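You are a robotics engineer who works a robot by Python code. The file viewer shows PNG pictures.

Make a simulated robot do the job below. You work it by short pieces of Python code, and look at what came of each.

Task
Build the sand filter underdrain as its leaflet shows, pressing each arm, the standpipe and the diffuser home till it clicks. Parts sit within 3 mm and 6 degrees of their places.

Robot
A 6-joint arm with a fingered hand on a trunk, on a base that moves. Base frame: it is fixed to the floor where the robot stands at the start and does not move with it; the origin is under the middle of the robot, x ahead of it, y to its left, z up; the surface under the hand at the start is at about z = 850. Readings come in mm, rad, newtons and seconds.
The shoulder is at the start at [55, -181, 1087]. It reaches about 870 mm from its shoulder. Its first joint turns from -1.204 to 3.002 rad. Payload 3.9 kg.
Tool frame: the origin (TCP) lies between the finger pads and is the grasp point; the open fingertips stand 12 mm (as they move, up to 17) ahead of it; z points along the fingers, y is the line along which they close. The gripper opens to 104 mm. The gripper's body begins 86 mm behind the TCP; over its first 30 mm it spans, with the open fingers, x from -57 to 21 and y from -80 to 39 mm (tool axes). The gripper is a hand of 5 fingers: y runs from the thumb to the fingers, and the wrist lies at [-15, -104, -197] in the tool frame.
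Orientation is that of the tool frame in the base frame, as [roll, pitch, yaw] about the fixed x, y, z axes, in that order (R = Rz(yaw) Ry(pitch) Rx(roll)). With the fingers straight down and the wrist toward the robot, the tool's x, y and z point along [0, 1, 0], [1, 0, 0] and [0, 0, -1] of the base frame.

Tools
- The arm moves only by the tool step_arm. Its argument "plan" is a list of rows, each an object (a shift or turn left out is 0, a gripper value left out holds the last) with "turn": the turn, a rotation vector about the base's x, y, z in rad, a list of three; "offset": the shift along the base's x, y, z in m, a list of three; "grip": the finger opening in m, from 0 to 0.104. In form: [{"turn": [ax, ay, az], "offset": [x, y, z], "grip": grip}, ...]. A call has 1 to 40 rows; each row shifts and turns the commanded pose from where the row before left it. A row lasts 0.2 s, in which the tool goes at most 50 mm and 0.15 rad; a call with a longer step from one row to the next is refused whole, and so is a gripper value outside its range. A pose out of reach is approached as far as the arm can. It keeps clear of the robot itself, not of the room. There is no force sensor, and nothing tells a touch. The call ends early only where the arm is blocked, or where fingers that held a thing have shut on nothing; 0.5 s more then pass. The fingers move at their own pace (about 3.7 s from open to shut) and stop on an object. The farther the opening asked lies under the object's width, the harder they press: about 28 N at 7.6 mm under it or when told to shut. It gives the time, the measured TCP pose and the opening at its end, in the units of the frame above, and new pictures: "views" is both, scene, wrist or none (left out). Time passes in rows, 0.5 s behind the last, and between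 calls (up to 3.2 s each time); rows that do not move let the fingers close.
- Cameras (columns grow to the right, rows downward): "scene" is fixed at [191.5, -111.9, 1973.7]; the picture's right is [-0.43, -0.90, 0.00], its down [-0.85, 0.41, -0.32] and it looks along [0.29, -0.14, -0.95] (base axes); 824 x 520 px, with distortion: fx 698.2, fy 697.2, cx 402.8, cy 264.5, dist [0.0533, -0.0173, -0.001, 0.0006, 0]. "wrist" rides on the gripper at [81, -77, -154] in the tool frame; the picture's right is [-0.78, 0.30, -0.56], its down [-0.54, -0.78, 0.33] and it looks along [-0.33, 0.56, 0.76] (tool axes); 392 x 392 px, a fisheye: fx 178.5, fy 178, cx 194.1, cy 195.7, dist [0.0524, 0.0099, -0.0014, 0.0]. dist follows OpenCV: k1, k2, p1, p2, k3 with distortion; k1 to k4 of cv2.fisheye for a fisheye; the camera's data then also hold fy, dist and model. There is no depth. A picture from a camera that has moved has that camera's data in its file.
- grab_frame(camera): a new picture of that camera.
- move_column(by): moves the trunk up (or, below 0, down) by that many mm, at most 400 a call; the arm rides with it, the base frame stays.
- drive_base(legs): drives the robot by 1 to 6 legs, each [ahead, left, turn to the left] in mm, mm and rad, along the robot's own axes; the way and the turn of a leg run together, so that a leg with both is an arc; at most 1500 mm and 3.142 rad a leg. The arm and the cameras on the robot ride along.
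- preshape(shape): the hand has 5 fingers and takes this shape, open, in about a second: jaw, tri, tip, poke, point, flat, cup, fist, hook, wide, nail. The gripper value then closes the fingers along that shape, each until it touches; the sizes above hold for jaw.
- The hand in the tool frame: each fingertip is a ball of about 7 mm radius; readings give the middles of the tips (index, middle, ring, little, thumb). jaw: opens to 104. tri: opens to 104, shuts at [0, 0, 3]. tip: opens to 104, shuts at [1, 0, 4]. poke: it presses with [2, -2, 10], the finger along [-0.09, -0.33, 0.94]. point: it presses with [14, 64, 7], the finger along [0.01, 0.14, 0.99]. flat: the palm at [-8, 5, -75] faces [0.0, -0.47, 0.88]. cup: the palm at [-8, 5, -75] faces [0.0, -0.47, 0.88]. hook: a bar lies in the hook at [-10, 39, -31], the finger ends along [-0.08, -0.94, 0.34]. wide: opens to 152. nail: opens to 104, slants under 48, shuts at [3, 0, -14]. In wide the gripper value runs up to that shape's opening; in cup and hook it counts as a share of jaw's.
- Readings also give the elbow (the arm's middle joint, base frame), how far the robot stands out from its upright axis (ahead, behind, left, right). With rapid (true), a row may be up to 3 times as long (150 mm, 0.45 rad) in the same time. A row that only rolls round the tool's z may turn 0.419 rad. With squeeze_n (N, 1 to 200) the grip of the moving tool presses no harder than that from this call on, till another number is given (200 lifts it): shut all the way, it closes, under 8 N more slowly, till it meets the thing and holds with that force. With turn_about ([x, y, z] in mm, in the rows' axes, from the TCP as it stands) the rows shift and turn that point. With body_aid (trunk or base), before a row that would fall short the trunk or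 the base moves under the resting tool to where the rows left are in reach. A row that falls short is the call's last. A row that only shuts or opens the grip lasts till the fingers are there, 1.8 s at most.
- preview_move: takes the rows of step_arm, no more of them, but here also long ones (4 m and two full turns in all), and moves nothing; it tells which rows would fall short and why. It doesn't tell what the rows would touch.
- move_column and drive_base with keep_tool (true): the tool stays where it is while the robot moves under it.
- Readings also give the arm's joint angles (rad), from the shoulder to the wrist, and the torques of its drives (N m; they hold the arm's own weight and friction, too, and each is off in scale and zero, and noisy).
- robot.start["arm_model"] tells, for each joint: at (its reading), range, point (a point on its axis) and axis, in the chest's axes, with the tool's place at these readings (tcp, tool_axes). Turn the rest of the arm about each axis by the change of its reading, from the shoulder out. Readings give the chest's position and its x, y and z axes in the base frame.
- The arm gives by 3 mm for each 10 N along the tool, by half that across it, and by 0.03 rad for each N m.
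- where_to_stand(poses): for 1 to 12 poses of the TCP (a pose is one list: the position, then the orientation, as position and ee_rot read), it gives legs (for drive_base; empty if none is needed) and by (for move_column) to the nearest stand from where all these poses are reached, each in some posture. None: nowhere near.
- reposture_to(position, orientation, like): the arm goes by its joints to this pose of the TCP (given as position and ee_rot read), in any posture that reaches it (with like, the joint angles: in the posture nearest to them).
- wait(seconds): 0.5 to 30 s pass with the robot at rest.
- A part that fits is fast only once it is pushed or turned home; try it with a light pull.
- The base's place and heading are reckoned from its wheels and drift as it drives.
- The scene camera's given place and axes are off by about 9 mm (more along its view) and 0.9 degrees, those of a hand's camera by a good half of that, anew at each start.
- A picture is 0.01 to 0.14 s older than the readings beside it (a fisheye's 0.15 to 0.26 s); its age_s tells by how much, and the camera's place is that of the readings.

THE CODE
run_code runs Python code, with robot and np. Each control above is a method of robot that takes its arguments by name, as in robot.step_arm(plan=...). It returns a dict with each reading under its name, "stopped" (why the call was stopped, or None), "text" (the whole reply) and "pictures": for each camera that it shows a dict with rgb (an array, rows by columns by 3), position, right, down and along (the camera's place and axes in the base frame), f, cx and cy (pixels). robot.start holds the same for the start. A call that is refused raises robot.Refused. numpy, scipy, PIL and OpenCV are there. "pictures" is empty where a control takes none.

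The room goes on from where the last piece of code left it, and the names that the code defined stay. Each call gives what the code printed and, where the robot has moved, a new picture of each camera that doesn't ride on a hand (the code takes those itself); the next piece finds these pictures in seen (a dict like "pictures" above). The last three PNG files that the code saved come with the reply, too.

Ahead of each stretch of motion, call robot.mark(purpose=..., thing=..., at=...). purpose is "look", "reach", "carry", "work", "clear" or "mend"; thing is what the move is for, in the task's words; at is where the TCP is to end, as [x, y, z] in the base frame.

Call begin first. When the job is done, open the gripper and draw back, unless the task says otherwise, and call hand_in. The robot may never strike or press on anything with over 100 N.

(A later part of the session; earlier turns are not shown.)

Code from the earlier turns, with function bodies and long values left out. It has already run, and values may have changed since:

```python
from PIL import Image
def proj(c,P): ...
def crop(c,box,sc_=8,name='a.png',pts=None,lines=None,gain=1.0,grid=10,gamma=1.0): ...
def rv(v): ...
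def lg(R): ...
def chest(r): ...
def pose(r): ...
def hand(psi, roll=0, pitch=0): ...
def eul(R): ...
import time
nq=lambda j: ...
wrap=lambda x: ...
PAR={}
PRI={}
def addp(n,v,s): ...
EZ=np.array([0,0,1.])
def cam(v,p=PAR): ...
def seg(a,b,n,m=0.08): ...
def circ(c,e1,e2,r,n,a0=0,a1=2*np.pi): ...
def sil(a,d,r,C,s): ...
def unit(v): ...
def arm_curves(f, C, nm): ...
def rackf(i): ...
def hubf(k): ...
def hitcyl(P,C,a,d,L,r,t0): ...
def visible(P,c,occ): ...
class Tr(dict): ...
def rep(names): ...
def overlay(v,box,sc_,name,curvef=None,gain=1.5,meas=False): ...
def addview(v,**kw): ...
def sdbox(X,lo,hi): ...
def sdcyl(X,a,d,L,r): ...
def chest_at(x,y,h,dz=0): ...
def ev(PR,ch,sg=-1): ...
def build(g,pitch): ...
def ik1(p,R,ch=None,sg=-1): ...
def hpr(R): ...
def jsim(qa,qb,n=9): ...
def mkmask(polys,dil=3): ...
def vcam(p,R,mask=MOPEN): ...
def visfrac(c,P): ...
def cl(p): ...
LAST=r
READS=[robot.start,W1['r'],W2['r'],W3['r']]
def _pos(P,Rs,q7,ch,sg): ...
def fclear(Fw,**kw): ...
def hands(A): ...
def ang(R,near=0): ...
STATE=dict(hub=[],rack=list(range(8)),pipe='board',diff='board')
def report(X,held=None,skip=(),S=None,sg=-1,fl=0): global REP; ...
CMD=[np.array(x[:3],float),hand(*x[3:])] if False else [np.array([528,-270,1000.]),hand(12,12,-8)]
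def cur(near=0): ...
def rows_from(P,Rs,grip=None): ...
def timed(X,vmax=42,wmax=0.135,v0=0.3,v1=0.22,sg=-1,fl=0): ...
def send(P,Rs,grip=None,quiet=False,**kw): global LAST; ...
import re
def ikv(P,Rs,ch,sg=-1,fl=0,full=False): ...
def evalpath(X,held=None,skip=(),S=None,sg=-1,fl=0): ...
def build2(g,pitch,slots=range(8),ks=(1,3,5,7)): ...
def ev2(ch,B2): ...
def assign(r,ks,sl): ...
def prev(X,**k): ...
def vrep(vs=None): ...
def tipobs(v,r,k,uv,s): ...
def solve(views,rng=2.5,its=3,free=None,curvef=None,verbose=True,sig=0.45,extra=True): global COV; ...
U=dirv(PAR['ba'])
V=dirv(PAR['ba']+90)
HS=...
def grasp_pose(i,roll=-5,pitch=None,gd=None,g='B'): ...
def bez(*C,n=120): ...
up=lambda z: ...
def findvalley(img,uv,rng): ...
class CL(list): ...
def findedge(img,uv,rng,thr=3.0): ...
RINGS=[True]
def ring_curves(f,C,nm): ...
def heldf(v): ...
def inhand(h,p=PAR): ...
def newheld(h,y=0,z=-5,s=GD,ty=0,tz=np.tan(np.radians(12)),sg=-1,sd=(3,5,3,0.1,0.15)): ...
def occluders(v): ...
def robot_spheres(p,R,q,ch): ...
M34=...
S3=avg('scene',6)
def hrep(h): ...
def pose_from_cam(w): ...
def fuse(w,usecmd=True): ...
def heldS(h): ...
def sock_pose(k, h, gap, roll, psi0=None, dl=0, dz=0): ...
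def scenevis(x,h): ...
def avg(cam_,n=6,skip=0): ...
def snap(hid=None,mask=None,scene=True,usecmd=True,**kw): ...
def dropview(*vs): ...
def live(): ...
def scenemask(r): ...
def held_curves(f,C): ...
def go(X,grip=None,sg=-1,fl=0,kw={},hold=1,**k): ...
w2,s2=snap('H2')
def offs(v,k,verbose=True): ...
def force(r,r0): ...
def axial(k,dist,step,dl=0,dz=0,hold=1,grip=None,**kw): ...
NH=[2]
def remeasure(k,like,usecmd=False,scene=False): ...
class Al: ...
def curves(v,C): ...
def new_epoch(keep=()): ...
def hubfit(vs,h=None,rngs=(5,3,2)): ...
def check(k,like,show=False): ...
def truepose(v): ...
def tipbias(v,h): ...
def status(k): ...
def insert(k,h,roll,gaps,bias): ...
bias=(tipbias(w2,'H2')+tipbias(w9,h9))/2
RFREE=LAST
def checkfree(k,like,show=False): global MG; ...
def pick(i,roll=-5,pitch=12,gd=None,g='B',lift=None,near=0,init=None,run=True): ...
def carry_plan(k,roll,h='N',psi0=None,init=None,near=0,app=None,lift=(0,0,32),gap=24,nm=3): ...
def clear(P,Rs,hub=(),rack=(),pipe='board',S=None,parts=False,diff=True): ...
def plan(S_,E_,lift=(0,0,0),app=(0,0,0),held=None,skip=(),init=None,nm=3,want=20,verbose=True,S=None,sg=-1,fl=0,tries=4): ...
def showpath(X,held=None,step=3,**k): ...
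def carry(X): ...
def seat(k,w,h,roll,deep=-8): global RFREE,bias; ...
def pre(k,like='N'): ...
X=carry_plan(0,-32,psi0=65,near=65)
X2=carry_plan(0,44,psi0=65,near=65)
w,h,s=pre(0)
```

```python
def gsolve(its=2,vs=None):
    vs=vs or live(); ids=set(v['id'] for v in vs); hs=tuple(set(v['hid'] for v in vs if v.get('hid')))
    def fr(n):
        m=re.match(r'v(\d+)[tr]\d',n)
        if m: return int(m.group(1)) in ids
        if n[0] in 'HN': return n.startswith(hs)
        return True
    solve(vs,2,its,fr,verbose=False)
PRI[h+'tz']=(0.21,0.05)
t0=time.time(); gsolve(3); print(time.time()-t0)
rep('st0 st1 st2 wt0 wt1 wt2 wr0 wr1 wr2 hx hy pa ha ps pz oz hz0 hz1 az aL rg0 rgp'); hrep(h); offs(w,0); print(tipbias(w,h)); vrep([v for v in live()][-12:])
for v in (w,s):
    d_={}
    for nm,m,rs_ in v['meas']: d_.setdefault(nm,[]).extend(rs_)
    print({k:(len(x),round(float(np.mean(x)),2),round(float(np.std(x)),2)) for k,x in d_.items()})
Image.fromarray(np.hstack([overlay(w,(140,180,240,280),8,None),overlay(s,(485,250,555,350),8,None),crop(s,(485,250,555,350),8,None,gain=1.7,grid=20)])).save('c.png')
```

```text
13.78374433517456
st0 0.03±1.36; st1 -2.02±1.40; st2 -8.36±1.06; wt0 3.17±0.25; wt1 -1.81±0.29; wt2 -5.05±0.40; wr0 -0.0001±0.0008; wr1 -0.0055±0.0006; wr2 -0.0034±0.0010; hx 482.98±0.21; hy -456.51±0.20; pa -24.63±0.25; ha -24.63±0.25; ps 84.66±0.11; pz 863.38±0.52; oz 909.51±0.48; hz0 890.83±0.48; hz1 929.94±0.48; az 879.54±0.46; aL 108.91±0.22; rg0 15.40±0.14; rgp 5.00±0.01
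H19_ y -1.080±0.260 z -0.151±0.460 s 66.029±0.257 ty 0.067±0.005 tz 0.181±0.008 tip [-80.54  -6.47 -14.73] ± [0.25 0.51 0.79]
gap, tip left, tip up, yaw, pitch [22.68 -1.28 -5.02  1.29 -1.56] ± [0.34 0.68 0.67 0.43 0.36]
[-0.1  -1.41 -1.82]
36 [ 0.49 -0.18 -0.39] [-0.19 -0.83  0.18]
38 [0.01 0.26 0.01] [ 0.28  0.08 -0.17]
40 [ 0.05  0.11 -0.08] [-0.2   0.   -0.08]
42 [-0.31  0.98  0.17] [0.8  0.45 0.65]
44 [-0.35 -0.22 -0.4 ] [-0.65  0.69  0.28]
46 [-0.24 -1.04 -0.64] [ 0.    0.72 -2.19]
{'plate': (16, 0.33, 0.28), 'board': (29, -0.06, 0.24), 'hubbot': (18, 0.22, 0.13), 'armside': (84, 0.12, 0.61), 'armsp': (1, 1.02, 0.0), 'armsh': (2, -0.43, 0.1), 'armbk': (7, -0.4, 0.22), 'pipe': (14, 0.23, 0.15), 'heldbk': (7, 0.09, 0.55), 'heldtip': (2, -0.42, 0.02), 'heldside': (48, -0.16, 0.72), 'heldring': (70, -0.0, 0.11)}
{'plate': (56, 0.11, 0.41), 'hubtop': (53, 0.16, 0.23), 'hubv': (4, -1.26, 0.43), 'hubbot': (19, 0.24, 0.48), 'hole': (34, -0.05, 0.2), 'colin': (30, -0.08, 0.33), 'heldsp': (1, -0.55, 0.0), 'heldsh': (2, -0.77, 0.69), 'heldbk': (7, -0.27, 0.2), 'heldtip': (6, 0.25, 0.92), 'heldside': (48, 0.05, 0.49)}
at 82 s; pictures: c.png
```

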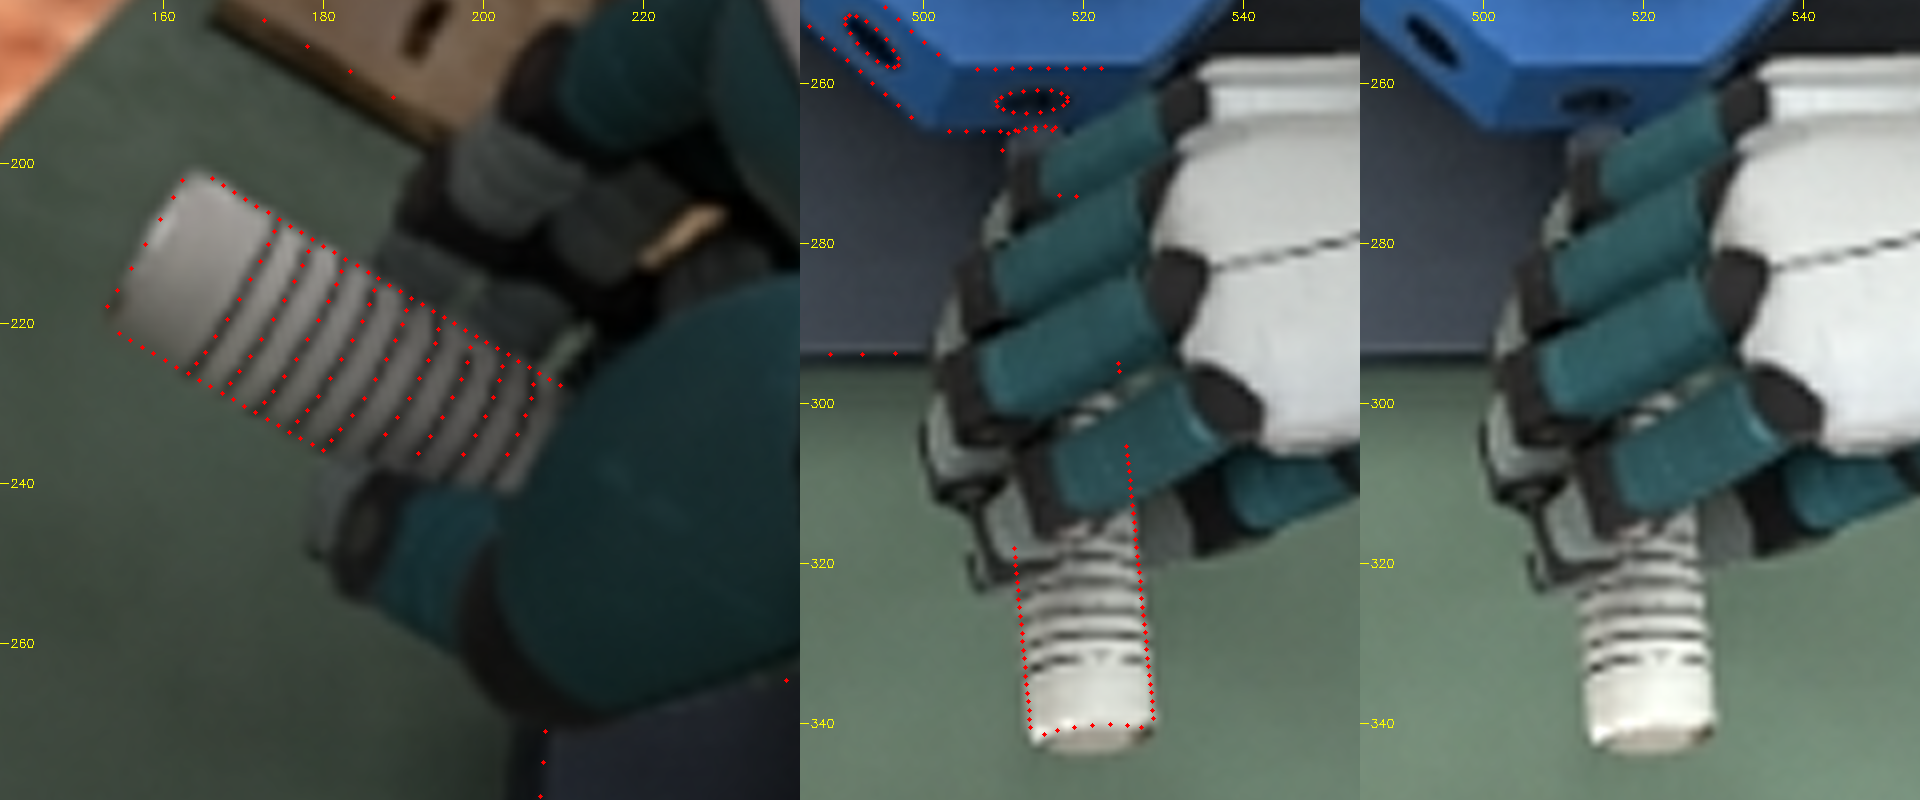

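```python
m=s['mask'].copy(); m[266:322,512:545]=True; m[271:324,495:545]=True; m[266:271,506:512]=False; m[316:324,525:531]=False; s['mask']=m
_hc=held_curves
def held_curves(f,C): return [(n,g,{'heldsp':2.0,'heldsh':0.3,'heldtip':0.3}.get(n,w_)) for n,g,w_ in _hc(f,C)]
hubfit([w,s],h,(2,1.5)); hrep(h); offs(w,0); print(tipbias(w,h))
for v in (w,s):
    for nm,m_,rs_ in v['meas']:
        if nm in('heldside','heldsp'): print(nm,m_[0],rs_)
m=w['mask'].copy(); m[221:240,150:182]|=mkmask([[(150,219),(182,235),(182,240),(150,240)]],1)[221:240,150:182]; w['mask']=m
hubfit([w,s],h,(2,1.5)); hrep(h); offs(w,0); print(tipbias(w,h))
```

```text
hub [ 482.98 -456.5   -24.64] moved (u,v,deg) [-0.72 -2.95  0.05]
H19_ y -1.122±0.189 z -0.218±0.311 s 66.080±0.145 ty 0.070±0.004 tz 0.187±0.005 tip [-80.49  -6.74 -15.28] ± [0.13 0.42 0.53]
gap, tip left, tip up, yaw, pitch [22.56 -1.86 -4.7   0.98 -1.36] ± [0.28 0.41 0.58 0.3  0.32]
[-0.09 -1.48 -1.83]
heldside [209.67 227.59] [-0.19 -0.42  0.88 -0.94 -0.66 -0.29  0.38  0.03  0.11  0.04 -0.28 -0.91  1.07 -0.11  1.01  0.14 -0.03 -0.12 -0.14 -0.1   1.1  -0.06 -0.18  0.01  0.09 -0.05
 -0.27 -0.07 -0.03  0.02 -0.08 -0.22 -0.09]
heldside [179.75 236.23] [ 0.36  0.81  0.48  0.37  0.46  0.61 -0.74 -0.77  0.61 -1.28 -1.48 -1.6  -1.57]
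heldsp [510.26 270.01] [ 0.03 -0.24]
heldside [513.19 324.2 ] [ 1.31  0.42  0.51  0.77  0.2  -0.17 -0.02  0.02 -0.28 -0.19  0.03 -0.19 -0.18 -0.14 -0.06  0.07]
heldside [526.55 315.8 ] [ 0.06 -0.04 -0.15 -0.08 -0.33 -0.12 -0.07  0.04  0.15  0.15 -0.04 -0.02  0.24  0.01 -0.    0.43  0.25  0.09  0.11  0.06 -0.    0.02 -0.01]
hub [ 482.98 -456.5   -24.64] moved (u,v,deg) [-0.72 -2.95  0.06]
H19_ y -1.058±0.198 z -0.226±0.313 s 66.083±0.149 ty 0.069±0.004 tz 0.188±0.006 tip [-80.49  -6.6  -15.35] ± [0.14 0.44 0.55]
gap, tip left, tip up, yaw, pitch [22.56 -1.82 -4.55  1.   -1.29] ± [0.28 0.41 0.6  0.3  0.33]
[-0.1  -1.51 -1.81]
at 82 s; pictures: none, as the robot has not moved
```

```python
ok=seat(0,w,h,-32)
```

```text
t 83.8 err (in,left,up) [-0.19 -0.58 -0.04] F [-0.04 -0.05  0.07] grip 14.9
t 85.2 err (in,left,up) [-7.13 -1.67 -0.04] F [18.39 -0.24 -0.1 ] grip 14.9
t 86.2 err (in,left,up) [ 3.73 -0.4  -0.14] F [-2.71  1.43  2.97] grip 14.3
at 88 s; pictures: scene
```

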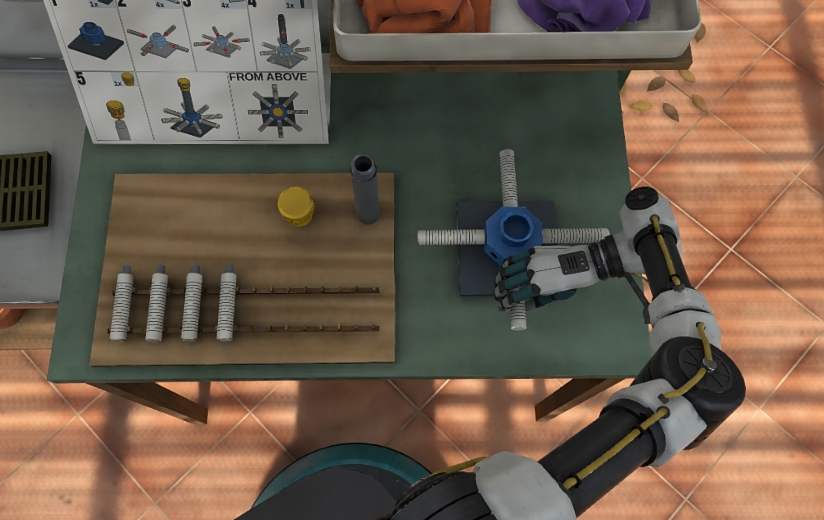

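```python
w_,h_,s_=(checkfree if ok else check)(0,h)
```

```text
H20_ y -1.339±0.252 z 0.254±0.344 s 68.794±0.156 ty 0.050±0.008 tz 0.187±0.011 tip [-83.25  -5.47 -15.31] ± [0.16 0.9  1.06]
hub [ 482.81 -456.54  -24.58] moved (u,v,deg) [-0.86 -3.06  0.11]
gap, tip left, tip up, yaw, pitch [1.73 0.96 2.43 0.72 0.42] ± [0.26 0.95 1.08 0.58 0.56]
at 88 s; pictures: none, as the robot has not moved
```

```python
STATE['hub']=[6,4,2,0]
def sph(v,box,sc_,idx):
    c=cam(v); p,R=pose(v['r']); L=[]
    for j in idx:
        x=p+R@HS[j,:3]; d=unit(x-c['position']); e1=unit(np.cross(d,EZ)); L.append(proj(c,circ(x,e1,np.cross(d,e1),HS[j,3],30)))
    return crop(v,box,sc_,None,lines=L,gain=1.7,grid=10)
print(HS[5:])
Image.fromarray(np.hstack([sph(s,(492,250,590,330),8,range(9,len(HS))),sph(w2,(170,160,270,280),5,list(range(12,24)))[:, :].repeat(1,0).tolist() and np.pad(sph(w2,(175,165,255,245),8,list(range(12,24))),((0,0),(0,0),(0,0))),sph(S3,(325,255,405,335),8,range(9,len(HS)))])).save('c.png')
```

```text
[[   0.  -25. -105.   24.]
 [ -34.  -25. -105.   24.]
 [   2.    8.  -92.   20.]
 [ -38.    8.  -92.   20.]
 [   8.   28.  -70.   14.]
 [ -15.   30.  -70.   14.]
 [ -46.   26.  -72.   13.]
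 [   7.   38.  -31.   10.]
 [ -11.   46.  -31.   10.]
 [ -27.   44.  -33.   10.]
 [ -44.   38.  -42.    9.]
 [   6.   30.  -10.    8.]
 [ -11.   32.  -10.    8.]
 [ -26.   32.  -14.    8.]
 [ -43.   32.  -24.    8.]
 [   6.   20.    4.    8.]
 [ -11.   20.    4.    8.]
 [ -27.   20.    0.    8.]
 [ -42.   22.  -13.    8.]
 [   0.  -20.    3.    8.]
 [   0.  -29.  -13.    9.]
 [   0.  -36.  -42.   13.]
 [   0.  -30.  -70.   20.]]
at 88 s; pictures: none, as the robot has not moved
```

View /workdir/runs/start0/c.png

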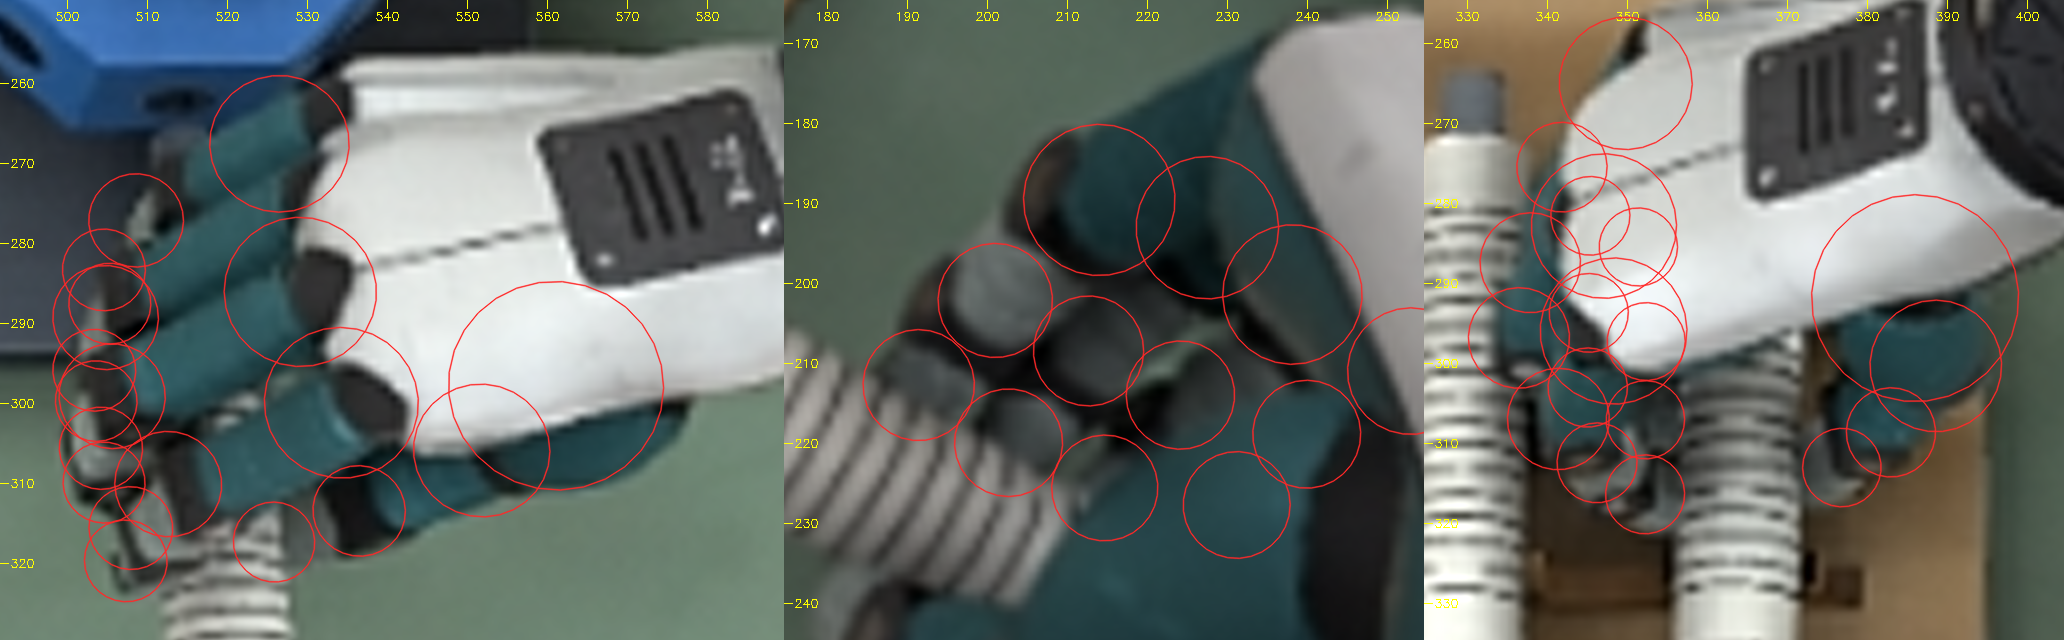

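```python
HS[11]=(-48,22,-80,13); HS[14]=(-27,43,-38,9.5); HS[15]=(-45,35,-50,9); HS[18]=(-26,31,-15,8); HS[19]=(-43,28,-27,8)
def nominal(g,pitch,gd=None):
    n='N%s%d_'%(g,pitch+100); newheld(n,0,-0.3,(gd-1.2 if gd else (68 if g=='B' else 47)),0.072,np.tan(np.radians(pitch))-0.01,sg=-1 if g=='B' else 1); return n
def build3(g,pitch,slots,ks):
    n=nominal(g,pitch); X=[];key=[];pen=[]
    for i in slots:
        for r_ in {'B':(0,-6,-12,-18,-24),'A':(0,6,12,18,24)}[g]:
            Gp=grasp_pose(i,r_,pitch,69 if g=='B' else 46,g); X+=[Gp,Gp+up(32)]; key.append(('r',i,r_)); pen.append(0.28-0.006*abs(r_))
    for k in ks:
        for r_ in (-28,-22,-16,-10,-5,0,5,10,16,22,28):
            xs=np.array([sock_pose(k,n,g_,r_) for g_ in(-1,24)]); o=clear(xs[:,:3],hands(xs[:,3:]),hub=[0,2,4,6],parts=True); m=min(v.min() for v in o.values())
            if min(o['shelf'].min(),o['pipe'].min())>12 and m>3: X+=[sock_pose(k,n,-6,r_),xs[1]+up(12)]; key.append(('h',k,r_)); pen.append(min(0.25,0.03*m))
    X=np.array(X); return X[:,:3],hands(X[:,3:]),key,np.array(pen)
B2={k_:build3(*k_,(4,5,6,7),(1,3,5,7)) for k_ in [('B',0),('B',6),('B',12),('B',16),('A',0),('A',6),('A',12)]}
for k_,b in B2.items(): print(k_,{k:[x[2] for x in b[2] if x[:2]==('h',k)] for k in(1,3,5,7)})
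M,I=ev2(chest(LAST),B2); print('here'); 
for k in(1,3,5,7): print(k,[(i,round(float(M[k,i]),2),I.get((k,i))) for i in(4,5,6,7)])
res=[]
for u in (-20,10,40,70,100):
  for v in range(-120,201,30):
    for h_ in np.arange(0.1,0.66,0.05):
        b=U*u+V*v; res.append(((u,v,round(float(h_),2)),*ev2(chest_at(b[0],b[1],h_),B2)))
for ks,sl in (([1,3,5,7],[4,5,6,7]),([3,5,7],[5,6,7]),([1,3,5],[5,6,7]),([3,5],[6,7])):
    print(ks,sl)
    for x_ in sorted([assign(r,ks,sl) for r in res],key=lambda x:x[0])[:3]: print('  ',x_)
```

```text
('B', 0) {1: [-28, -22, -16, -10, -5, 0, 5, 10, 16, 22, 28], 3: [-28, -22], 5: [5, 10, 16, 22], 7: [-28, -22, -16, -10, -5, 0, 5, 10, 16, 22, 28]}
('B', 6) {1: [-28, -22, -16, -10, -5, 0, 5, 10, 16, 22], 3: [-28, -22], 5: [5, 10, 16, 22], 7: [-28, -22, -16, -10, -5, 0, 5, 10, 16, 22]}
('B', 12) {1: [-28, -22, -16, -10, -5, 0, 5, 10, 16], 3: [-28, -22, -16], 5: [0, 5, 10, 16], 7: [-28, -22, -16, -10, -5, 0, 5, 10, 16]}
('B', 16) {1: [-28, -22, -16, -10, -5, 0, 5, 10], 3: [-28, -22, -16, -10, -5], 5: [-28, -5, 0, 5, 10], 7: [-28, -22, -16, -10, -5, 0, 5, 10]}
('A', 0) {1: [-28, -22, -16, -10, -5, 0, 5, 10, 16, 22, 28], 3: [-28, -22, -16, -10, -5, 0, 5, 10, 16, 22, 28], 5: [-28, -22, 22, 28], 7: [-10, -5, 0, 5, 10, 16, 22, 28]}
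('A', 6) {1: [-28, -22, -16, -10, -5, 0, 5, 10, 16, 22, 28], 3: [-28, -22, -16, -10, -5, 0, 5, 10, 16, 22, 28], 5: [-28, -22, 28], 7: [-10, -5, 0, 5, 10, 16, 22, 28]}
('A', 12) {1: [-28, -22, -16, -10, -5, 0, 5, 10, 16, 22, 28], 3: [-28, -22, -16, -10, -5, 0, 5, 10, 16, 22], 5: [-28, -22], 7: [-10, -5, 0, 5, 10, 16, 22, 28]}
here
1 [(4, 0.1, (('B', 0), -24, -5)), (5, 0.08, (('B', 12), -24, 5)), (6, 0.06, (('B', 16), -24, 10)), (7, -0.02, (('B', 16), -24, 10))]
3 [(4, -0.03, (('B', 16), -12, -5)), (5, -0.03, (('B', 16), -18, -5)), (6, -0.03, (('B', 16), -24, -5)), (7, -0.03, (('B', 16), -24, -5))]
5 [(4, 0.21, (('B', 16), -12, -28)), (5, 0.14, (('B', 16), -18, -28)), (6, 0.06, (('B', 16), -24, -28)), (7, -0.02, (('B', 16), -24, -28))]
7 [(4, 0.11, (('B', 0), -24, 28)), (5, -0.04, (('B', 0), -24, 28)), (6, -0.11, (('B', 6), -24, 22)), (7, -0.12, (('B', 16), -24, -28))]
[1, 3, 5, 7] [4, 5, 6, 7]
   (0.17, (10, 0, 0.3), [(1, 6, (('B', 6), -6, -5), 0.1), (3, 4, (('A', 0), 24, 16), 0.12), (5, 5, (('B', 12), 0, 0), 0.25), (7, 7, (('B', 0), -18, 22), 0.12)])
   (0.19, (-20, 0, 0.35), [(1, 6, (('B', 0), -6, -5), 0.1), (3, 4, (('A', 0), 24, 5), 0.12), (5, 5, (('B', 0), 0, 5), 0.25), (7, 7, (('B', 0), -24, 28), 0.11)])
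   (0.19, (10, -30, 0.35), [(1, 5, (('B', 16), -6, 0), 0.09), (3, 4, (('A', 0), 24, 22), 0.13), (5, 6, (('B', 6), -12, 5), 0.21), (7, 7, (('B', 0), -24, 22), 0.13)])
[3, 5, 7] [5, 6, 7]
   (0.14, (40, 0, 0.55), [(3, 7, (('B', 16), -6, -5), 0.12), (5, 5, (('B', 16), 0, -28), 0.25), (7, 6, (('A', 6), 24, 0), 0.1)])
   (0.15, (40, 0, 0.5), [(3, 7, (('B', 16), -6, -5), 0.09), (5, 6, (('B', 16), 0, -28), 0.25), (7, 5, (('A', 6), 24, 5), 0.12)])
   (0.16, (40, 30, 0.5), [(3, 5, (('B', 16), 0, -5), 0.11), (5, 7, (('B', 16), 0, -28), 0.25), (7, 6, (('A', 6), 24, 0), 0.1)])
[1, 3, 5] [5, 6, 7]
   (0.18, (100, 150, 0.35), [(1, 7, (('B', 12), -12, -10), 0.07), (3, 6, (('B', 16), 0, -5), 0.21), (5, 5, (('B', 16), 0, -28), 0.25)])
   (0.19, (100, 150, 0.25), [(1, 6, (('B', 0), -24, -10), 0.08), (3, 7, (('B', 16), -18, -5), 0.12), (5, 5, (('B', 16), 0, -28), 0.25)])
   (0.2, (10, 30, 0.3), [(1, 7, (('B', 12), -24, 0), 0.09), (3, 5, (('A', 0), 24, 16), 0.09), (5, 6, (('B', 12), -6, 0), 0.24)])
[3, 5] [6, 7]
   (0.01, (100, 120, 0.35), [(3, 7, (('B', 16), -12, -5), 0.18), (5, 6, (('B', 16), -6, -28), 0.24)])
   (0.01, (100, 150, 0.3), [(3, 7, (('B', 16), -12, -5), 0.18), (5, 6, (('B', 16), -6, -28), 0.24)])
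   (0.01, (100, 150, 0.35), [(3, 7, (('B', 16), -6, -5), 0.21), (5, 6, (('B', 16), 0, -28), 0.25)])
at 88 s; pictures: none, as the robot has not moved
```

```python
HUB=np.array([PAR['hx'],PAR['hy'],PAR['oz']])
PT={'pipe':[(PAR['px'],PAR['py'],1020),(PAR['px'],PAR['py'],1075)],'pipeH':[(*HUB[:2],1090),(*HUB[:2],1135)],'diff':[(PAR['dx'],PAR['dy'],903),(PAR['dx'],PAR['dy'],950)],'diffH':[(*HUB[:2],1145),(*HUB[:2],1190)]}
psis=np.arange(-90,121,15)
def topgrip(ch,rolls=(-20,-10,0,10,20),sg=-1):
    for nm,ps in PT.items():
        s_=nm
        for r_ in rolls:
            A=np.array([[p_,r_,0] for p_ in psis],float); Rs=hands(A); ql=np.min([ikv(np.array([p]*len(A),float),Rs,ch,sg)[1] for p in ps],0); g=psis[ql>0.06]
            s_+=' | r%d %.2f@%d %s'%(r_,ql.max(),psis[ql.argmax()],'[%d..%d]'%(g.min(),g.max()) if len(g) else '')
        print('  ',s_)
for st in [(10,0,0.3,0),(-20,0,0.35,0),(-10,30,0.3,0),(10,0,0.0,0),(10,0,-0.15,0)]:
    b=U*st[0]+V*st[1]; print(st); topgrip(chest_at(b[0],b[1],st[2],st[3]))
res=[]
for u in (-30,-15,0,15,30):
  for v in range(-45,61,15):
    for h_ in np.arange(0.24,0.39,0.025):
        b=U*u+V*v; res.append(((u,v,round(float(h_),3)),*ev2(chest_at(b[0],b[1],h_),B2)))
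for x_ in sorted([assign(r,[1,3,5,7],[4,5,6,7]) for r in res],key=lambda x:x[0])[:6]: print('  ',x_)
```

```text
(10, 0, 0.3, 0)
   pipe | r-20 0.61@-30 [-90..75] | r-10 0.53@-15 [-90..90] | r0 0.45@0 [-75..90] | r10 0.30@15 [-60..75] | r20 0.16@15 [-45..60]
   pipeH | r-20 0.04@90  | r-10 -0.05@90  | r0 0.01@105  | r10 -0.04@120  | r20 -0.14@120 
   diff | r-20 0.54@30 [-45..60] | r-10 0.61@15 [-45..60] | r0 0.48@15 [-60..60] | r10 0.29@0 [-45..60] | r20 0.07@0 [-15..0]
   diffH | r-20 -0.01@90  | r-10 -0.06@90  | r0 -0.14@105  | r10 -0.09@105  | r20 -0.14@120 
(-20, 0, 0.35, 0)
   pipe | r-20 0.60@-30 [-90..75] | r-10 0.49@-15 [-90..75] | r0 0.44@0 [-90..75] | r10 0.37@15 [-75..90] | r20 0.23@15 [-75..75]
   pipeH | r-20 -0.15@75  | r-10 0.03@90  | r0 -0.07@90  | r10 -0.01@105  | r20 -0.11@120 
   diff | r-20 0.49@30 [-45..45] | r-10 0.51@15 [-45..45] | r0 0.37@15 [-45..45] | r10 0.18@0 [-30..30] | r20 -0.04@-15 
   diffH | r-20 -0.20@75  | r-10 -0.05@90  | r0 -0.07@90  | r10 -0.09@105  | r20 -0.11@120 
(-10, 30, 0.3, 0)
   pipe | r-20 0.60@-30 [-90..75] | r-10 0.49@-15 [-90..75] | r0 0.44@0 [-90..90] | r10 0.35@15 [-75..75] | r20 0.20@15 [-60..75]
   pipeH | r-20 -0.06@75  | r-10 -0.03@90  | r0 -0.01@90  | r10 0.03@105  | r20 -0.07@120 
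   diff | r-20 0.52@30 [-45..60] | r-10 0.58@15 [-60..60] | r0 0.45@15 [-60..60] | r10 0.26@0 [-45..45] | r20 0.04@-15 
   diffH | r-20 -0.12@75  | r-10 -0.13@-90  | r0 -0.01@90  | r10 -0.13@90  | r20 -0.08@120 
(10, 0, 0.0, 0)
   pipe | r-20 0.65@30 [-75..60] | r-10 0.57@15 [-75..60] | r0 0.47@0 [-75..60] | r10 0.39@-15 [-75..60] | r20 0.21@-15 [-90..45]
   pipeH | r-20 0.41@-45 [-90..60] | r-10 0.35@-30 [-75..60] | r0 0.29@-15 [-45..60] | r10 0.25@15 [-30..45] | r20 -0.01@0 
   diff | r-20 0.30@30 [0..45] | r-10 0.25@15 [-15..30] | r0 0.11@15 [-15..15] | r10 -0.06@0  | r20 -0.27@-15 
   diffH | r-20 0.28@-30 [-90..60] | r-10 0.30@-30 [-45..60] | r0 0.28@-15 [-30..45] | r10 0.10@15 [0..30] | r20 -0.13@0 
(10, 0, -0.15, 0)
   pipe | r-20 0.50@30 [0..60] | r-10 0.45@30 [-15..60] | r0 0.36@30 [-60..45] | r10 0.26@0 [-60..45] | r20 0.03@-15 
   pipeH | r-20 0.51@-30 [-90..60] | r-10 0.45@-15 [-90..60] | r0 0.31@15 [-75..45] | r10 0.10@0 [-30..15] | r20 -0.01@-15 
   diff | r-20 0.11@30 [30..30] | r-10 0.09@15 [15..15] | r0 -0.04@0  | r10 -0.22@0  | r20 -0.44@-15 
   diffH | r-20 0.45@-15 [-90..60] | r-10 0.42@0 [-90..45] | r0 0.18@15 [-30..30] | r10 -0.01@0  | r20 -0.11@-15 
   (0.11, (-15, 15, 0.265), [(1, 7, (('B', 0), -24, 0), 0.12), (3, 4, (('A', 0), 24, -5), 0.12), (5, 5, (('B', 6), 0, 5), 0.25), (7, 6, (('B', 0), -12, 22), 0.2)])
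   (0.12, (0, 0, 0.265), [(1, 7, (('B', 0), -24, -5), 0.11), (3, 4, (('A', 0), 24, 10), 0.12), (5, 6, (('B', 6), -12, 5), 0.21), (7, 5, (('B', 0), -12, 22), 0.2)])
   (0.12, (0, 15, 0.265), [(1, 6, (('B', 6), -6, 0), 0.11), (3, 4, (('A', 0), 24, 10), 0.12), (5, 5, (('B', 12), 0, 0), 0.25), (7, 7, (('B', 0), -18, 22), 0.16)])
   (0.13, (0, 0, 0.29), [(1, 7, (('B', 0), -18, -5), 0.1), (3, 4, (('A', 0), 24, 10), 0.14), (5, 6, (('B', 6), -12, 5), 0.21), (7, 5, (('B', 0), -12, 22), 0.19)])
   (0.15, (-15, 0, 0.315), [(1, 7, (('B', 0), -24, -5), 0.1), (3, 4, (('A', 0), 24, 5), 0.12), (5, 5, (('B', 0), 0, 5), 0.25), (7, 6, (('B', 0), -6, 22), 0.15)])
   (0.16, (0, 30, 0.265), [(1, 6, (('B', 16), -18, 10), 0.11), (3, 4, (('A', 0), 24, 5), 0.13), (5, 5, (('B', 6), 0, 5), 0.25), (7, 7, (('B', 0), -18, 28), 0.11)])
at 88 s; pictures: none, as the robot has not moved
```

```python
E=np.array([485,-285,960,20,5,5.])
X=plan(cur(65),E,lift=tuple(unit(-CMD[1][:,2]+EZ*0.3)*42)); assert prev(X); showpath(X,step=2)
assert REP['q']>0.03 and min(REP['cl'].values())>=-3
robot.mark(purpose='clear',thing='arm',at=cl(E[:3]))
go(X,hold=0,v1=0.4)
def drive_to(x,y,h):
    global LAST
    x0,y0,h0=LAST['robot x, y, heading']; dh=h-h0; d=rv([0,0,-h0-dh/2])@np.array([x-x0,y-y0,0]); p0,R0_=pose(LAST)
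    r=robot.drive_base(legs=[[float(d[0]),float(d[1]),float(dh)]]); LAST=r; x1,y1,h1=r['robot x, y, heading']; Rg=rv([0,0,h1-h0])
    CMD[:]=[Rg@(CMD[0]-[x0,y0,0])+[x1,y1,0],Rg@CMD[1]]; print(r['robot x, y, heading'],r['stopped'],pose(r)[0],pose(r)[0]-CMD[0],lg(pose(r)[1]@CMD[1].T)*1000); return r
robot.mark(purpose='reach',thing='arm',at=cl(grasp_pose(4,24,0,46,'A')[:3]))
r=drive_to(3,7,0.275)
```

```text
path: qual -0.19 (at 0.92) jump 0.07 len 221 zmax 960 {'hub': 20, 'table': 31, 'h6': 16, 'h0': -3}
preview: would fall short: row 14, 16, 18, 19, 20, 21, 22 (row 14: joint 4 at its end (1 is at the shoulder); short by 4.0 mm and 0.035 rad; no clear posture reaches the last pose from here; it does with the base -71.0 mm ahead and 71.0 to the left; it does with the tool turned by [-0.087, 0.244, 0.017] rad 
Traceback (most recent call last):
  File "code91", line 3, in <module>
    X=plan(cur(65),E,lift=tuple(unit(-CMD[1][:,2]+EZ*0.3)*42)); assert prev(X); showpath(X,step=2)
                                                                       ~~~~^^^
AssertionError
at 88 s; pictures: scene
```

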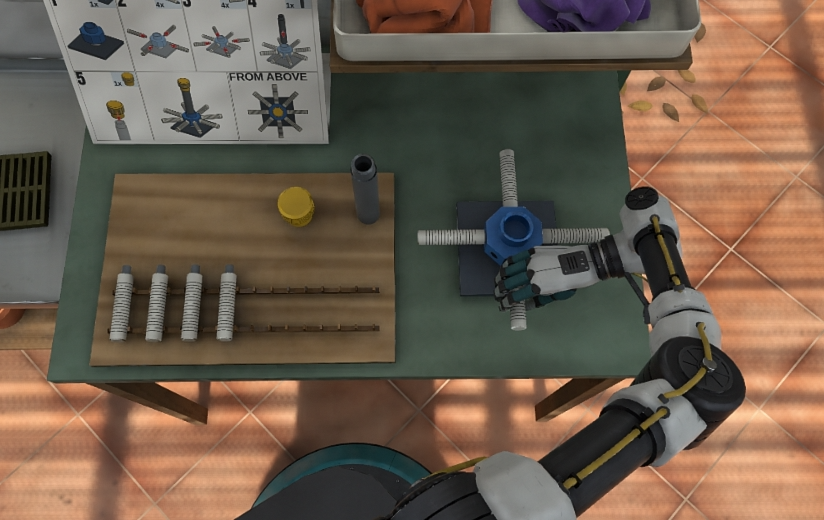

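```python
print(cur(65))
C=np.array([[375,-425,960,75,-34,11],[400,-340,960,75,-30,11],[440,-240,950,70,-25,11],[470,-190,945,60,-20,10],[490,-170,945,50,-15,8],[500,-150,945,40,-10,8]],float)
q,ql,o=evalpath(C); print(ql)
Rg=rv([0,0,0.174]); print((C[:,:3]-[107,47,0])@Rg.T+[3,7,0])
```

```text
[ 378.38 -406.18  911.34   69.93  -31.92    8.23]
[0.13 0.04 0.09 0.17 0.28 0.3 ]
[[ 348.67 -411.48  960.  ]
 [ 358.57 -323.43  960.  ]
 [ 380.66 -218.02  950.  ]
 [ 401.55 -163.58  945.  ]
 [ 417.78 -140.42  945.  ]
 [ 424.17 -118.99  945.  ]]
at 88 s; pictures: none, as the robot has not moved
```

```python
E=C[3]
X=plan(cur(65),E,lift=tuple(unit(-CMD[1][:,2]+EZ*0.15)*42)); assert prev(X); showpath(X,step=2)
assert REP['q']>0.03 and min(REP['cl'].values())>=-3
robot.mark(purpose='clear',thing='arm',at=cl(E[:3]))
go(X,hold=0,v1=0.4)
def drive_to(x,y,h):
    global LAST
    x0,y0,h0=LAST['robot x, y, heading']; dh=h-h0; d=rv([0,0,-h0-dh/2])@np.array([x-x0,y-y0,0]); p0,R0_=pose(LAST)
    r=robot.drive_base(legs=[[float(d[0]),float(d[1]),float(dh)]]); LAST=r; x1,y1,h1=r['robot x, y, heading']; Rg=rv([0,0,h1-h0])
    CMD[:]=[Rg@(CMD[0]-[x0,y0,0])+[x1,y1,0],Rg@CMD[1]]; print(r['robot x, y, heading'],r['stopped'],pose(r)[0],pose(r)[0]-CMD[0],lg(pose(r)[1]@CMD[1].T)*1000); return r
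robot.mark(purpose='reach',thing='arm',at=cl(grasp_pose(4,24,0,46,'A')[:3]))
r=drive_to(3,7,0.275)
```

```text
path: qual 0.11 (at 0.18) jump 0.04 len 292 zmax 947 {'hub': 19, 'table': 31, 'h0': -3}
12 rows
[ 378. -414.  926.   70.  -32.    8.] 0.13 {'hub': 20, 'h0': 1}
[ 401. -409.  947.   75.  -34.   10.] 0.17 {'hub': 28, 'h0': 4}
[ 436. -343.  947.   75.  -31.   11.] 0.18 {}
[ 453. -280.  946.   70.  -27.   11.] 0.13 {}
[ 464. -222.  945.   64.  -23.   10.] 0.12 {}
[ 469. -196.  945.   61.  -20.   10.] 0.15 {}
t 90.8 11 rows; pos [ 470.4 -190.8  943.9] err [ 0.4 -0.8 -1.1] mrad [ 2.79  4.3  -2.32] grip 34.8  ["joints allow a turn about the tool's z of: [0.349, -1.222]"]
[3.9, 9.4, 0.27] None [ 400.9 -164.4  944.8] [-0.64 -1.53 -0.2 ] [1.72 3.75 5.68]
at 93 s; pictures: scene
```

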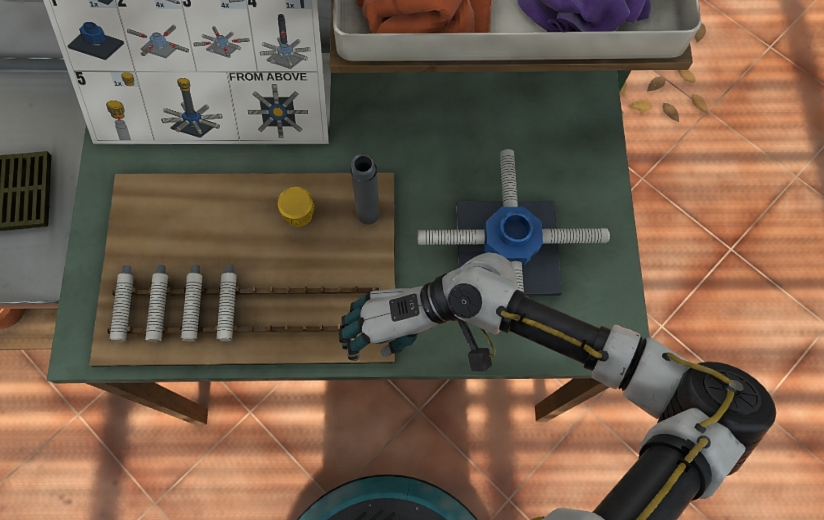

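```python
DR=[np.eye(3),np.zeros(3)]
def conv(r,T=None):
    Rg,t=T or DR; r=dict(r); p,R=pose(r); r['position']=Rg@p+t; r['ee_rot']=eul(Rg@R); r['elbow']=Rg@np.array(r['elbow'])+t
    r['chest position']=Rg@np.array(r['chest position'])+t; r['chest axes']=np.array(r['chest axes'])@Rg.T
    if 'cmd' in r: r['cmd']=(Rg@r['cmd'][0]+t,Rg@r['cmd'][1])
    return r
def convpic(w,T=None):
    Rg,t=T or DR; w['position']=Rg@w['position']+t
    for k in('right','down','along'): w[k]=Rg@w[k]
    return w
_rows0=rows_from
def rows_from(P,Rs,grip=None):
    rows=_rows0(P,Rs,grip)
    for row in rows: row['offset']=cl(DR[0].T@row['offset']); row['turn']=cl(DR[0].T@row['turn'])
    return rows
def send(P,Rs,grip=None,quiet=False,**kw):
    global LAST
    for i in range(0,len(P),40):
        g=grip[i:i+40] if isinstance(grip,(list,np.ndarray)) else grip
        r=conv(robot.step_arm(plan=rows_from(P[i:i+40],Rs[i:i+40],g),**kw)); LAST=r; CMD[:]=[np.array(P[i:i+40][-1]),np.array(Rs[i:i+40][-1])]; READS.append(r)
        p,R=pose(r); r['cmd']=(CMD[0].copy(),CMD[1].copy())
        extra=[l for l in r['text'].split('\n') if l.split(':')[0] not in robot.start and not l.startswith('joints allow')]
        if not quiet or r['stopped'] or extra: print('t %.1f'%r['time_s'],len(P),'rows; pos',p,'err',p-CMD[0],'mrad',lg(R@CMD[1].T)*1000,'grip',r['grip_width'],r['stopped'] or '',extra or '')
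        if r['stopped']: raise RuntimeError(r['text'])
    return r
_avg0=avg
def avg(cam_,n=6,skip=0):
    p=_avg0(cam_,n,skip); return convpic(p) if cam_=='wrist' else p
def register(ws,rngs=(8,5,3,2),sd=(6,0.012)):
    global LAST
    for n,s_ in(('gNx',sd[0]),('gNy',sd[0]),('gNa',sd[1])): addp(n,0,s_)
    for w in ws: w['grp']='gN'; w['hgrp']='gN'
    fr=lambda n:n.startswith('gN') or any(n.startswith('v%dt'%v['id']) or n.startswith('v%dr'%v['id']) for v in ws)
    for rng in rngs: RINGS[0]=rng<=2; solve(ws,rng,3,fr,verbose=rng==2,extra=False)
    RINGS[0]=True; rep('gNx gNy gNa'); vrep(ws); T=(rv([0,0,PAR['gNa']]),np.array([PAR['gNx'],PAR['gNy'],0]))
    for w in ws: w['grp']=None; w['hgrp']=None; convpic(w,T); w['r']=conv(w['r'],T)
    LAST=conv(LAST,T); CMD[:]=[T[0]@CMD[0]+T[1],T[0]@CMD[1]]; DR[:]=[T[0]@DR[0],T[0]@DR[1]+T[1]]
LAST['cmd']=(CMD[0].copy(),CMD[1].copy())
wa,_=snap(None,M34,scene=False,usecmd=False); register([wa]); print(truepose(wa)[0]-CMD[0],lg(truepose(wa)[1]@CMD[1].T)*1000)
for r_ in (16,20,24,28):
  for pt in (0,4):
    Gp=grasp_pose(4,r_,pt,46,'A'); q,ql,o=evalpath(np.array([Gp,Gp+up(32)])); print(r_,pt,ql,{k:int(v[0]) for k,v in o.items() if v[0]<30})
for pt in (0,4):
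  n=nominal('A',pt)
  for r_ in (-10,-5,0,5,10,16,22):
    q,ql,o=evalpath(np.array([sock_pose(3,n,-6,r_),sock_pose(3,n,24,r_),sock_pose(3,n,24,r_)+up(35)])); print(pt,r_,ql,{k:v.round().tolist() for k,v in o.items() if v.min()<30})
```

```text
2 71:0.31
gNx 1.58±1.60; gNy -1.52±3.56; gNa 0.0010±0.0060
50 [ 0.01 -0.01 -0.08] [-0.27  0.11  0.01]
[-0.38 -1.66 -0.19] [1.82 3.41 4.28]
16 0 [0.03 0.1 ] {'table': 7, 'r4': 0, 'r5': 17, 'rail': 4}
16 4 [0.07 0.08] {'table': 6, 'r4': 0, 'r5': 17, 'rail': 1}
20 0 [0.1  0.12] {'table': 5, 'r4': 0, 'r5': 18, 'rail': 2}
20 4 [0.09 0.07] {'table': 5, 'r4': 0, 'r5': 18, 'rail': 0}
24 0 [0.13 0.12] {'table': 4, 'r4': 0, 'r5': 19, 'rail': 0}
24 4 [0.08 0.07] {'table': 3, 'r4': 0, 'r5': 19, 'rail': -2}
28 0 [0.13 0.12] {'table': 3, 'r4': 0, 'r5': 20, 'rail': -1}
28 4 [0.08 0.07] {'table': 2, 'r4': 0, 'r5': 20, 'rail': -3}
0 -10 [0.08 0.14 0.06] {'hub': [26.0, 55.0, 57.0], 'h4': [19.0, 39.0, 51.0], 'h2': [20.0, 39.0, 54.0]}
0 -5 [0.09 0.15 0.07] {'hub': [26.0, 55.0, 56.0], 'h4': [17.0, 37.0, 51.0], 'h2': [21.0, 42.0, 55.0]}
0 0 [0.11 0.17 0.09] {'hub': [26.0, 55.0, 56.0], 'h4': [15.0, 35.0, 50.0], 'h2': [23.0, 43.0, 56.0]}
0 5 [0.14 0.19 0.13] {'hub': [26.0, 55.0, 56.0], 'h4': [14.0, 32.0, 49.0], 'h2': [24.0, 45.0, 57.0]}
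0 10 [0.17 0.19 0.17] {'hub': [26.0, 55.0, 55.0], 'h4': [12.0, 29.0, 47.0], 'h2': [26.0, 46.0, 57.0]}
0 16 [0.22 0.12 0.22] {'hub': [26.0, 55.0, 55.0], 'h4': [7.0, 26.0, 45.0], 'h2': [28.0, 48.0, 58.0]}
0 22 [ 0.26 -0.04  0.12] {'hub': [25.0, 55.0, 55.0], 'h4': [4.0, 23.0, 43.0], 'h2': [28.0, 49.0, 60.0]}
4 -10 [0.11 0.12 0.1 ] {'hub': [26.0, 55.0, 57.0], 'h4': [19.0, 39.0, 51.0], 'h2': [21.0, 41.0, 54.0]}
4 -5 [0.12 0.14 0.11] {'hub': [26.0, 55.0, 56.0], 'h4': [17.0, 38.0, 51.0], 'h2': [22.0, 43.0, 55.0]}
4 0 [0.14 0.13 0.13] {'hub': [26.0, 55.0, 56.0], 'h4': [16.0, 37.0, 50.0], 'h2': [23.0, 44.0, 56.0]}
4 5 [0.17 0.11 0.16] {'hub': [26.0, 55.0, 56.0], 'h4': [15.0, 34.0, 50.0], 'h2': [25.0, 45.0, 56.0]}
4 10 [0.2  0.06 0.18] {'hub': [26.0, 55.0, 55.0], 'h4': [13.0, 30.0, 48.0], 'h2': [27.0, 47.0, 57.0]}
4 16 [ 0.24 -0.07  0.1 ] {'hub': [25.0, 55.0, 55.0], 'h4': [9.0, 27.0, 46.0], 'h2': [28.0, 49.0, 58.0]}
4 22 [ 0.15 -0.13 -0.06] {'hub': [25.0, 55.0, 55.0], 'h4': [5.0, 24.0, 44.0], 'h2': [28.0, 49.0, 59.0]}
at 93 s; pictures: none, as the robot has not moved
```

```python
dropview(wa)
Gp=grasp_pose(4,20,0,46,'A'); ap_=unit(-hand(*Gp[3:])[:,2]+EZ*0.3); E=Gp+np.r_[ap_*36,0,0,0]
X=plan(cur(65),E,app=tuple(ap_*8),nm=4); assert prev(X); showpath(X,step=4)
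assert REP['q']>0.03 and min(REP['cl'].values())>=5
robot.mark(purpose='reach',thing='arm',at=cl(Gp[:3]))
r=go(X,hold=0,v1=0.1)
```

```text
path: qual 0.12 (at 0.53) jump 0.09 len 275 zmax 945 {'table': 40, 'r4': 19, 'r5': 43, 'rail': 24}
29 rows
[ 408. -163.  945.   67.  -19.   10.] 0.17 {}
[ 436. -156.  942.   49.  -13.    9.] 0.29 {}
[ 476. -144.  938.   22.   -5.    7.] 0.37 {}
[ 514. -128.  936.   -7.    4.    6.] 0.18 {}
[ 545. -107.  934.  -37.   11.    4.] 0.12 {}
[567. -75. 931. -67.  16.   2.] 0.12 {}
[579. -31. 928. -98.  19.   1.] 0.12 {}
[ 584.   -0.  918. -115.   20.    0.] 0.12 {'r4': 19, 'rail': 24}
t 99.8 30 rows; pos [585.98  -1.32 918.1 ] err [ 2.47 -1.06  0.1 ] mrad [-0.19 -6.51  0.59] grip 35.0
at 100 s; pictures: scene
```

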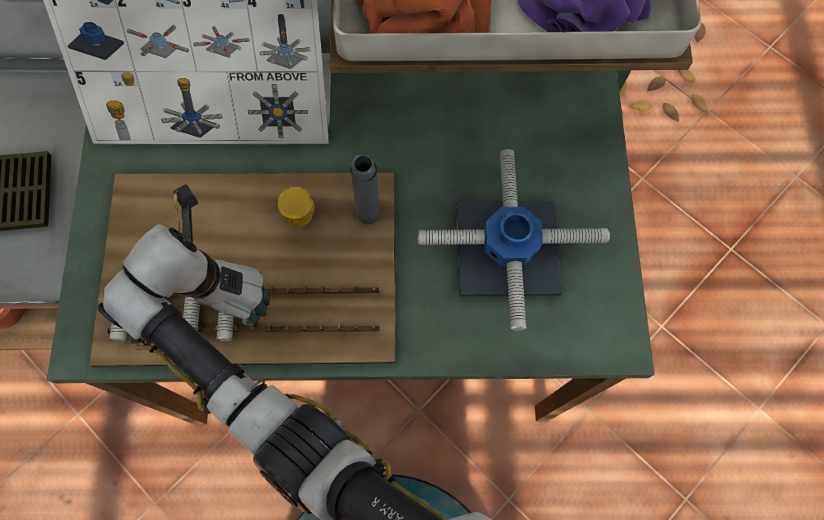

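```python
wb,_=snap(None,M34,scene=False,usecmd=False); register([wb,wa] if not wa.update(w=1) else [],sd=(4,0.008)); print(truepose(wb)[0]-CMD[0],lg(truepose(wb)[1]@CMD[1].T)*1000)
overlay(wb,(0,0,392,392),3,'d.png');
```

```text
2 641:0.18 67:0.61
gNx -2.00±0.45; gNy 2.16±0.80; gNa -0.0032±0.0011
51 [-0.05  0.04 -0.42] [-1.81 -0.12 -0.16]
50 [ 0.03 -0.02 -0.07] [-0.25  0.07 -0.05]
[ 2.46 -1.63 -0.47] [-2.69 -6.62  0.54]
at 100 s; pictures: d.png
```

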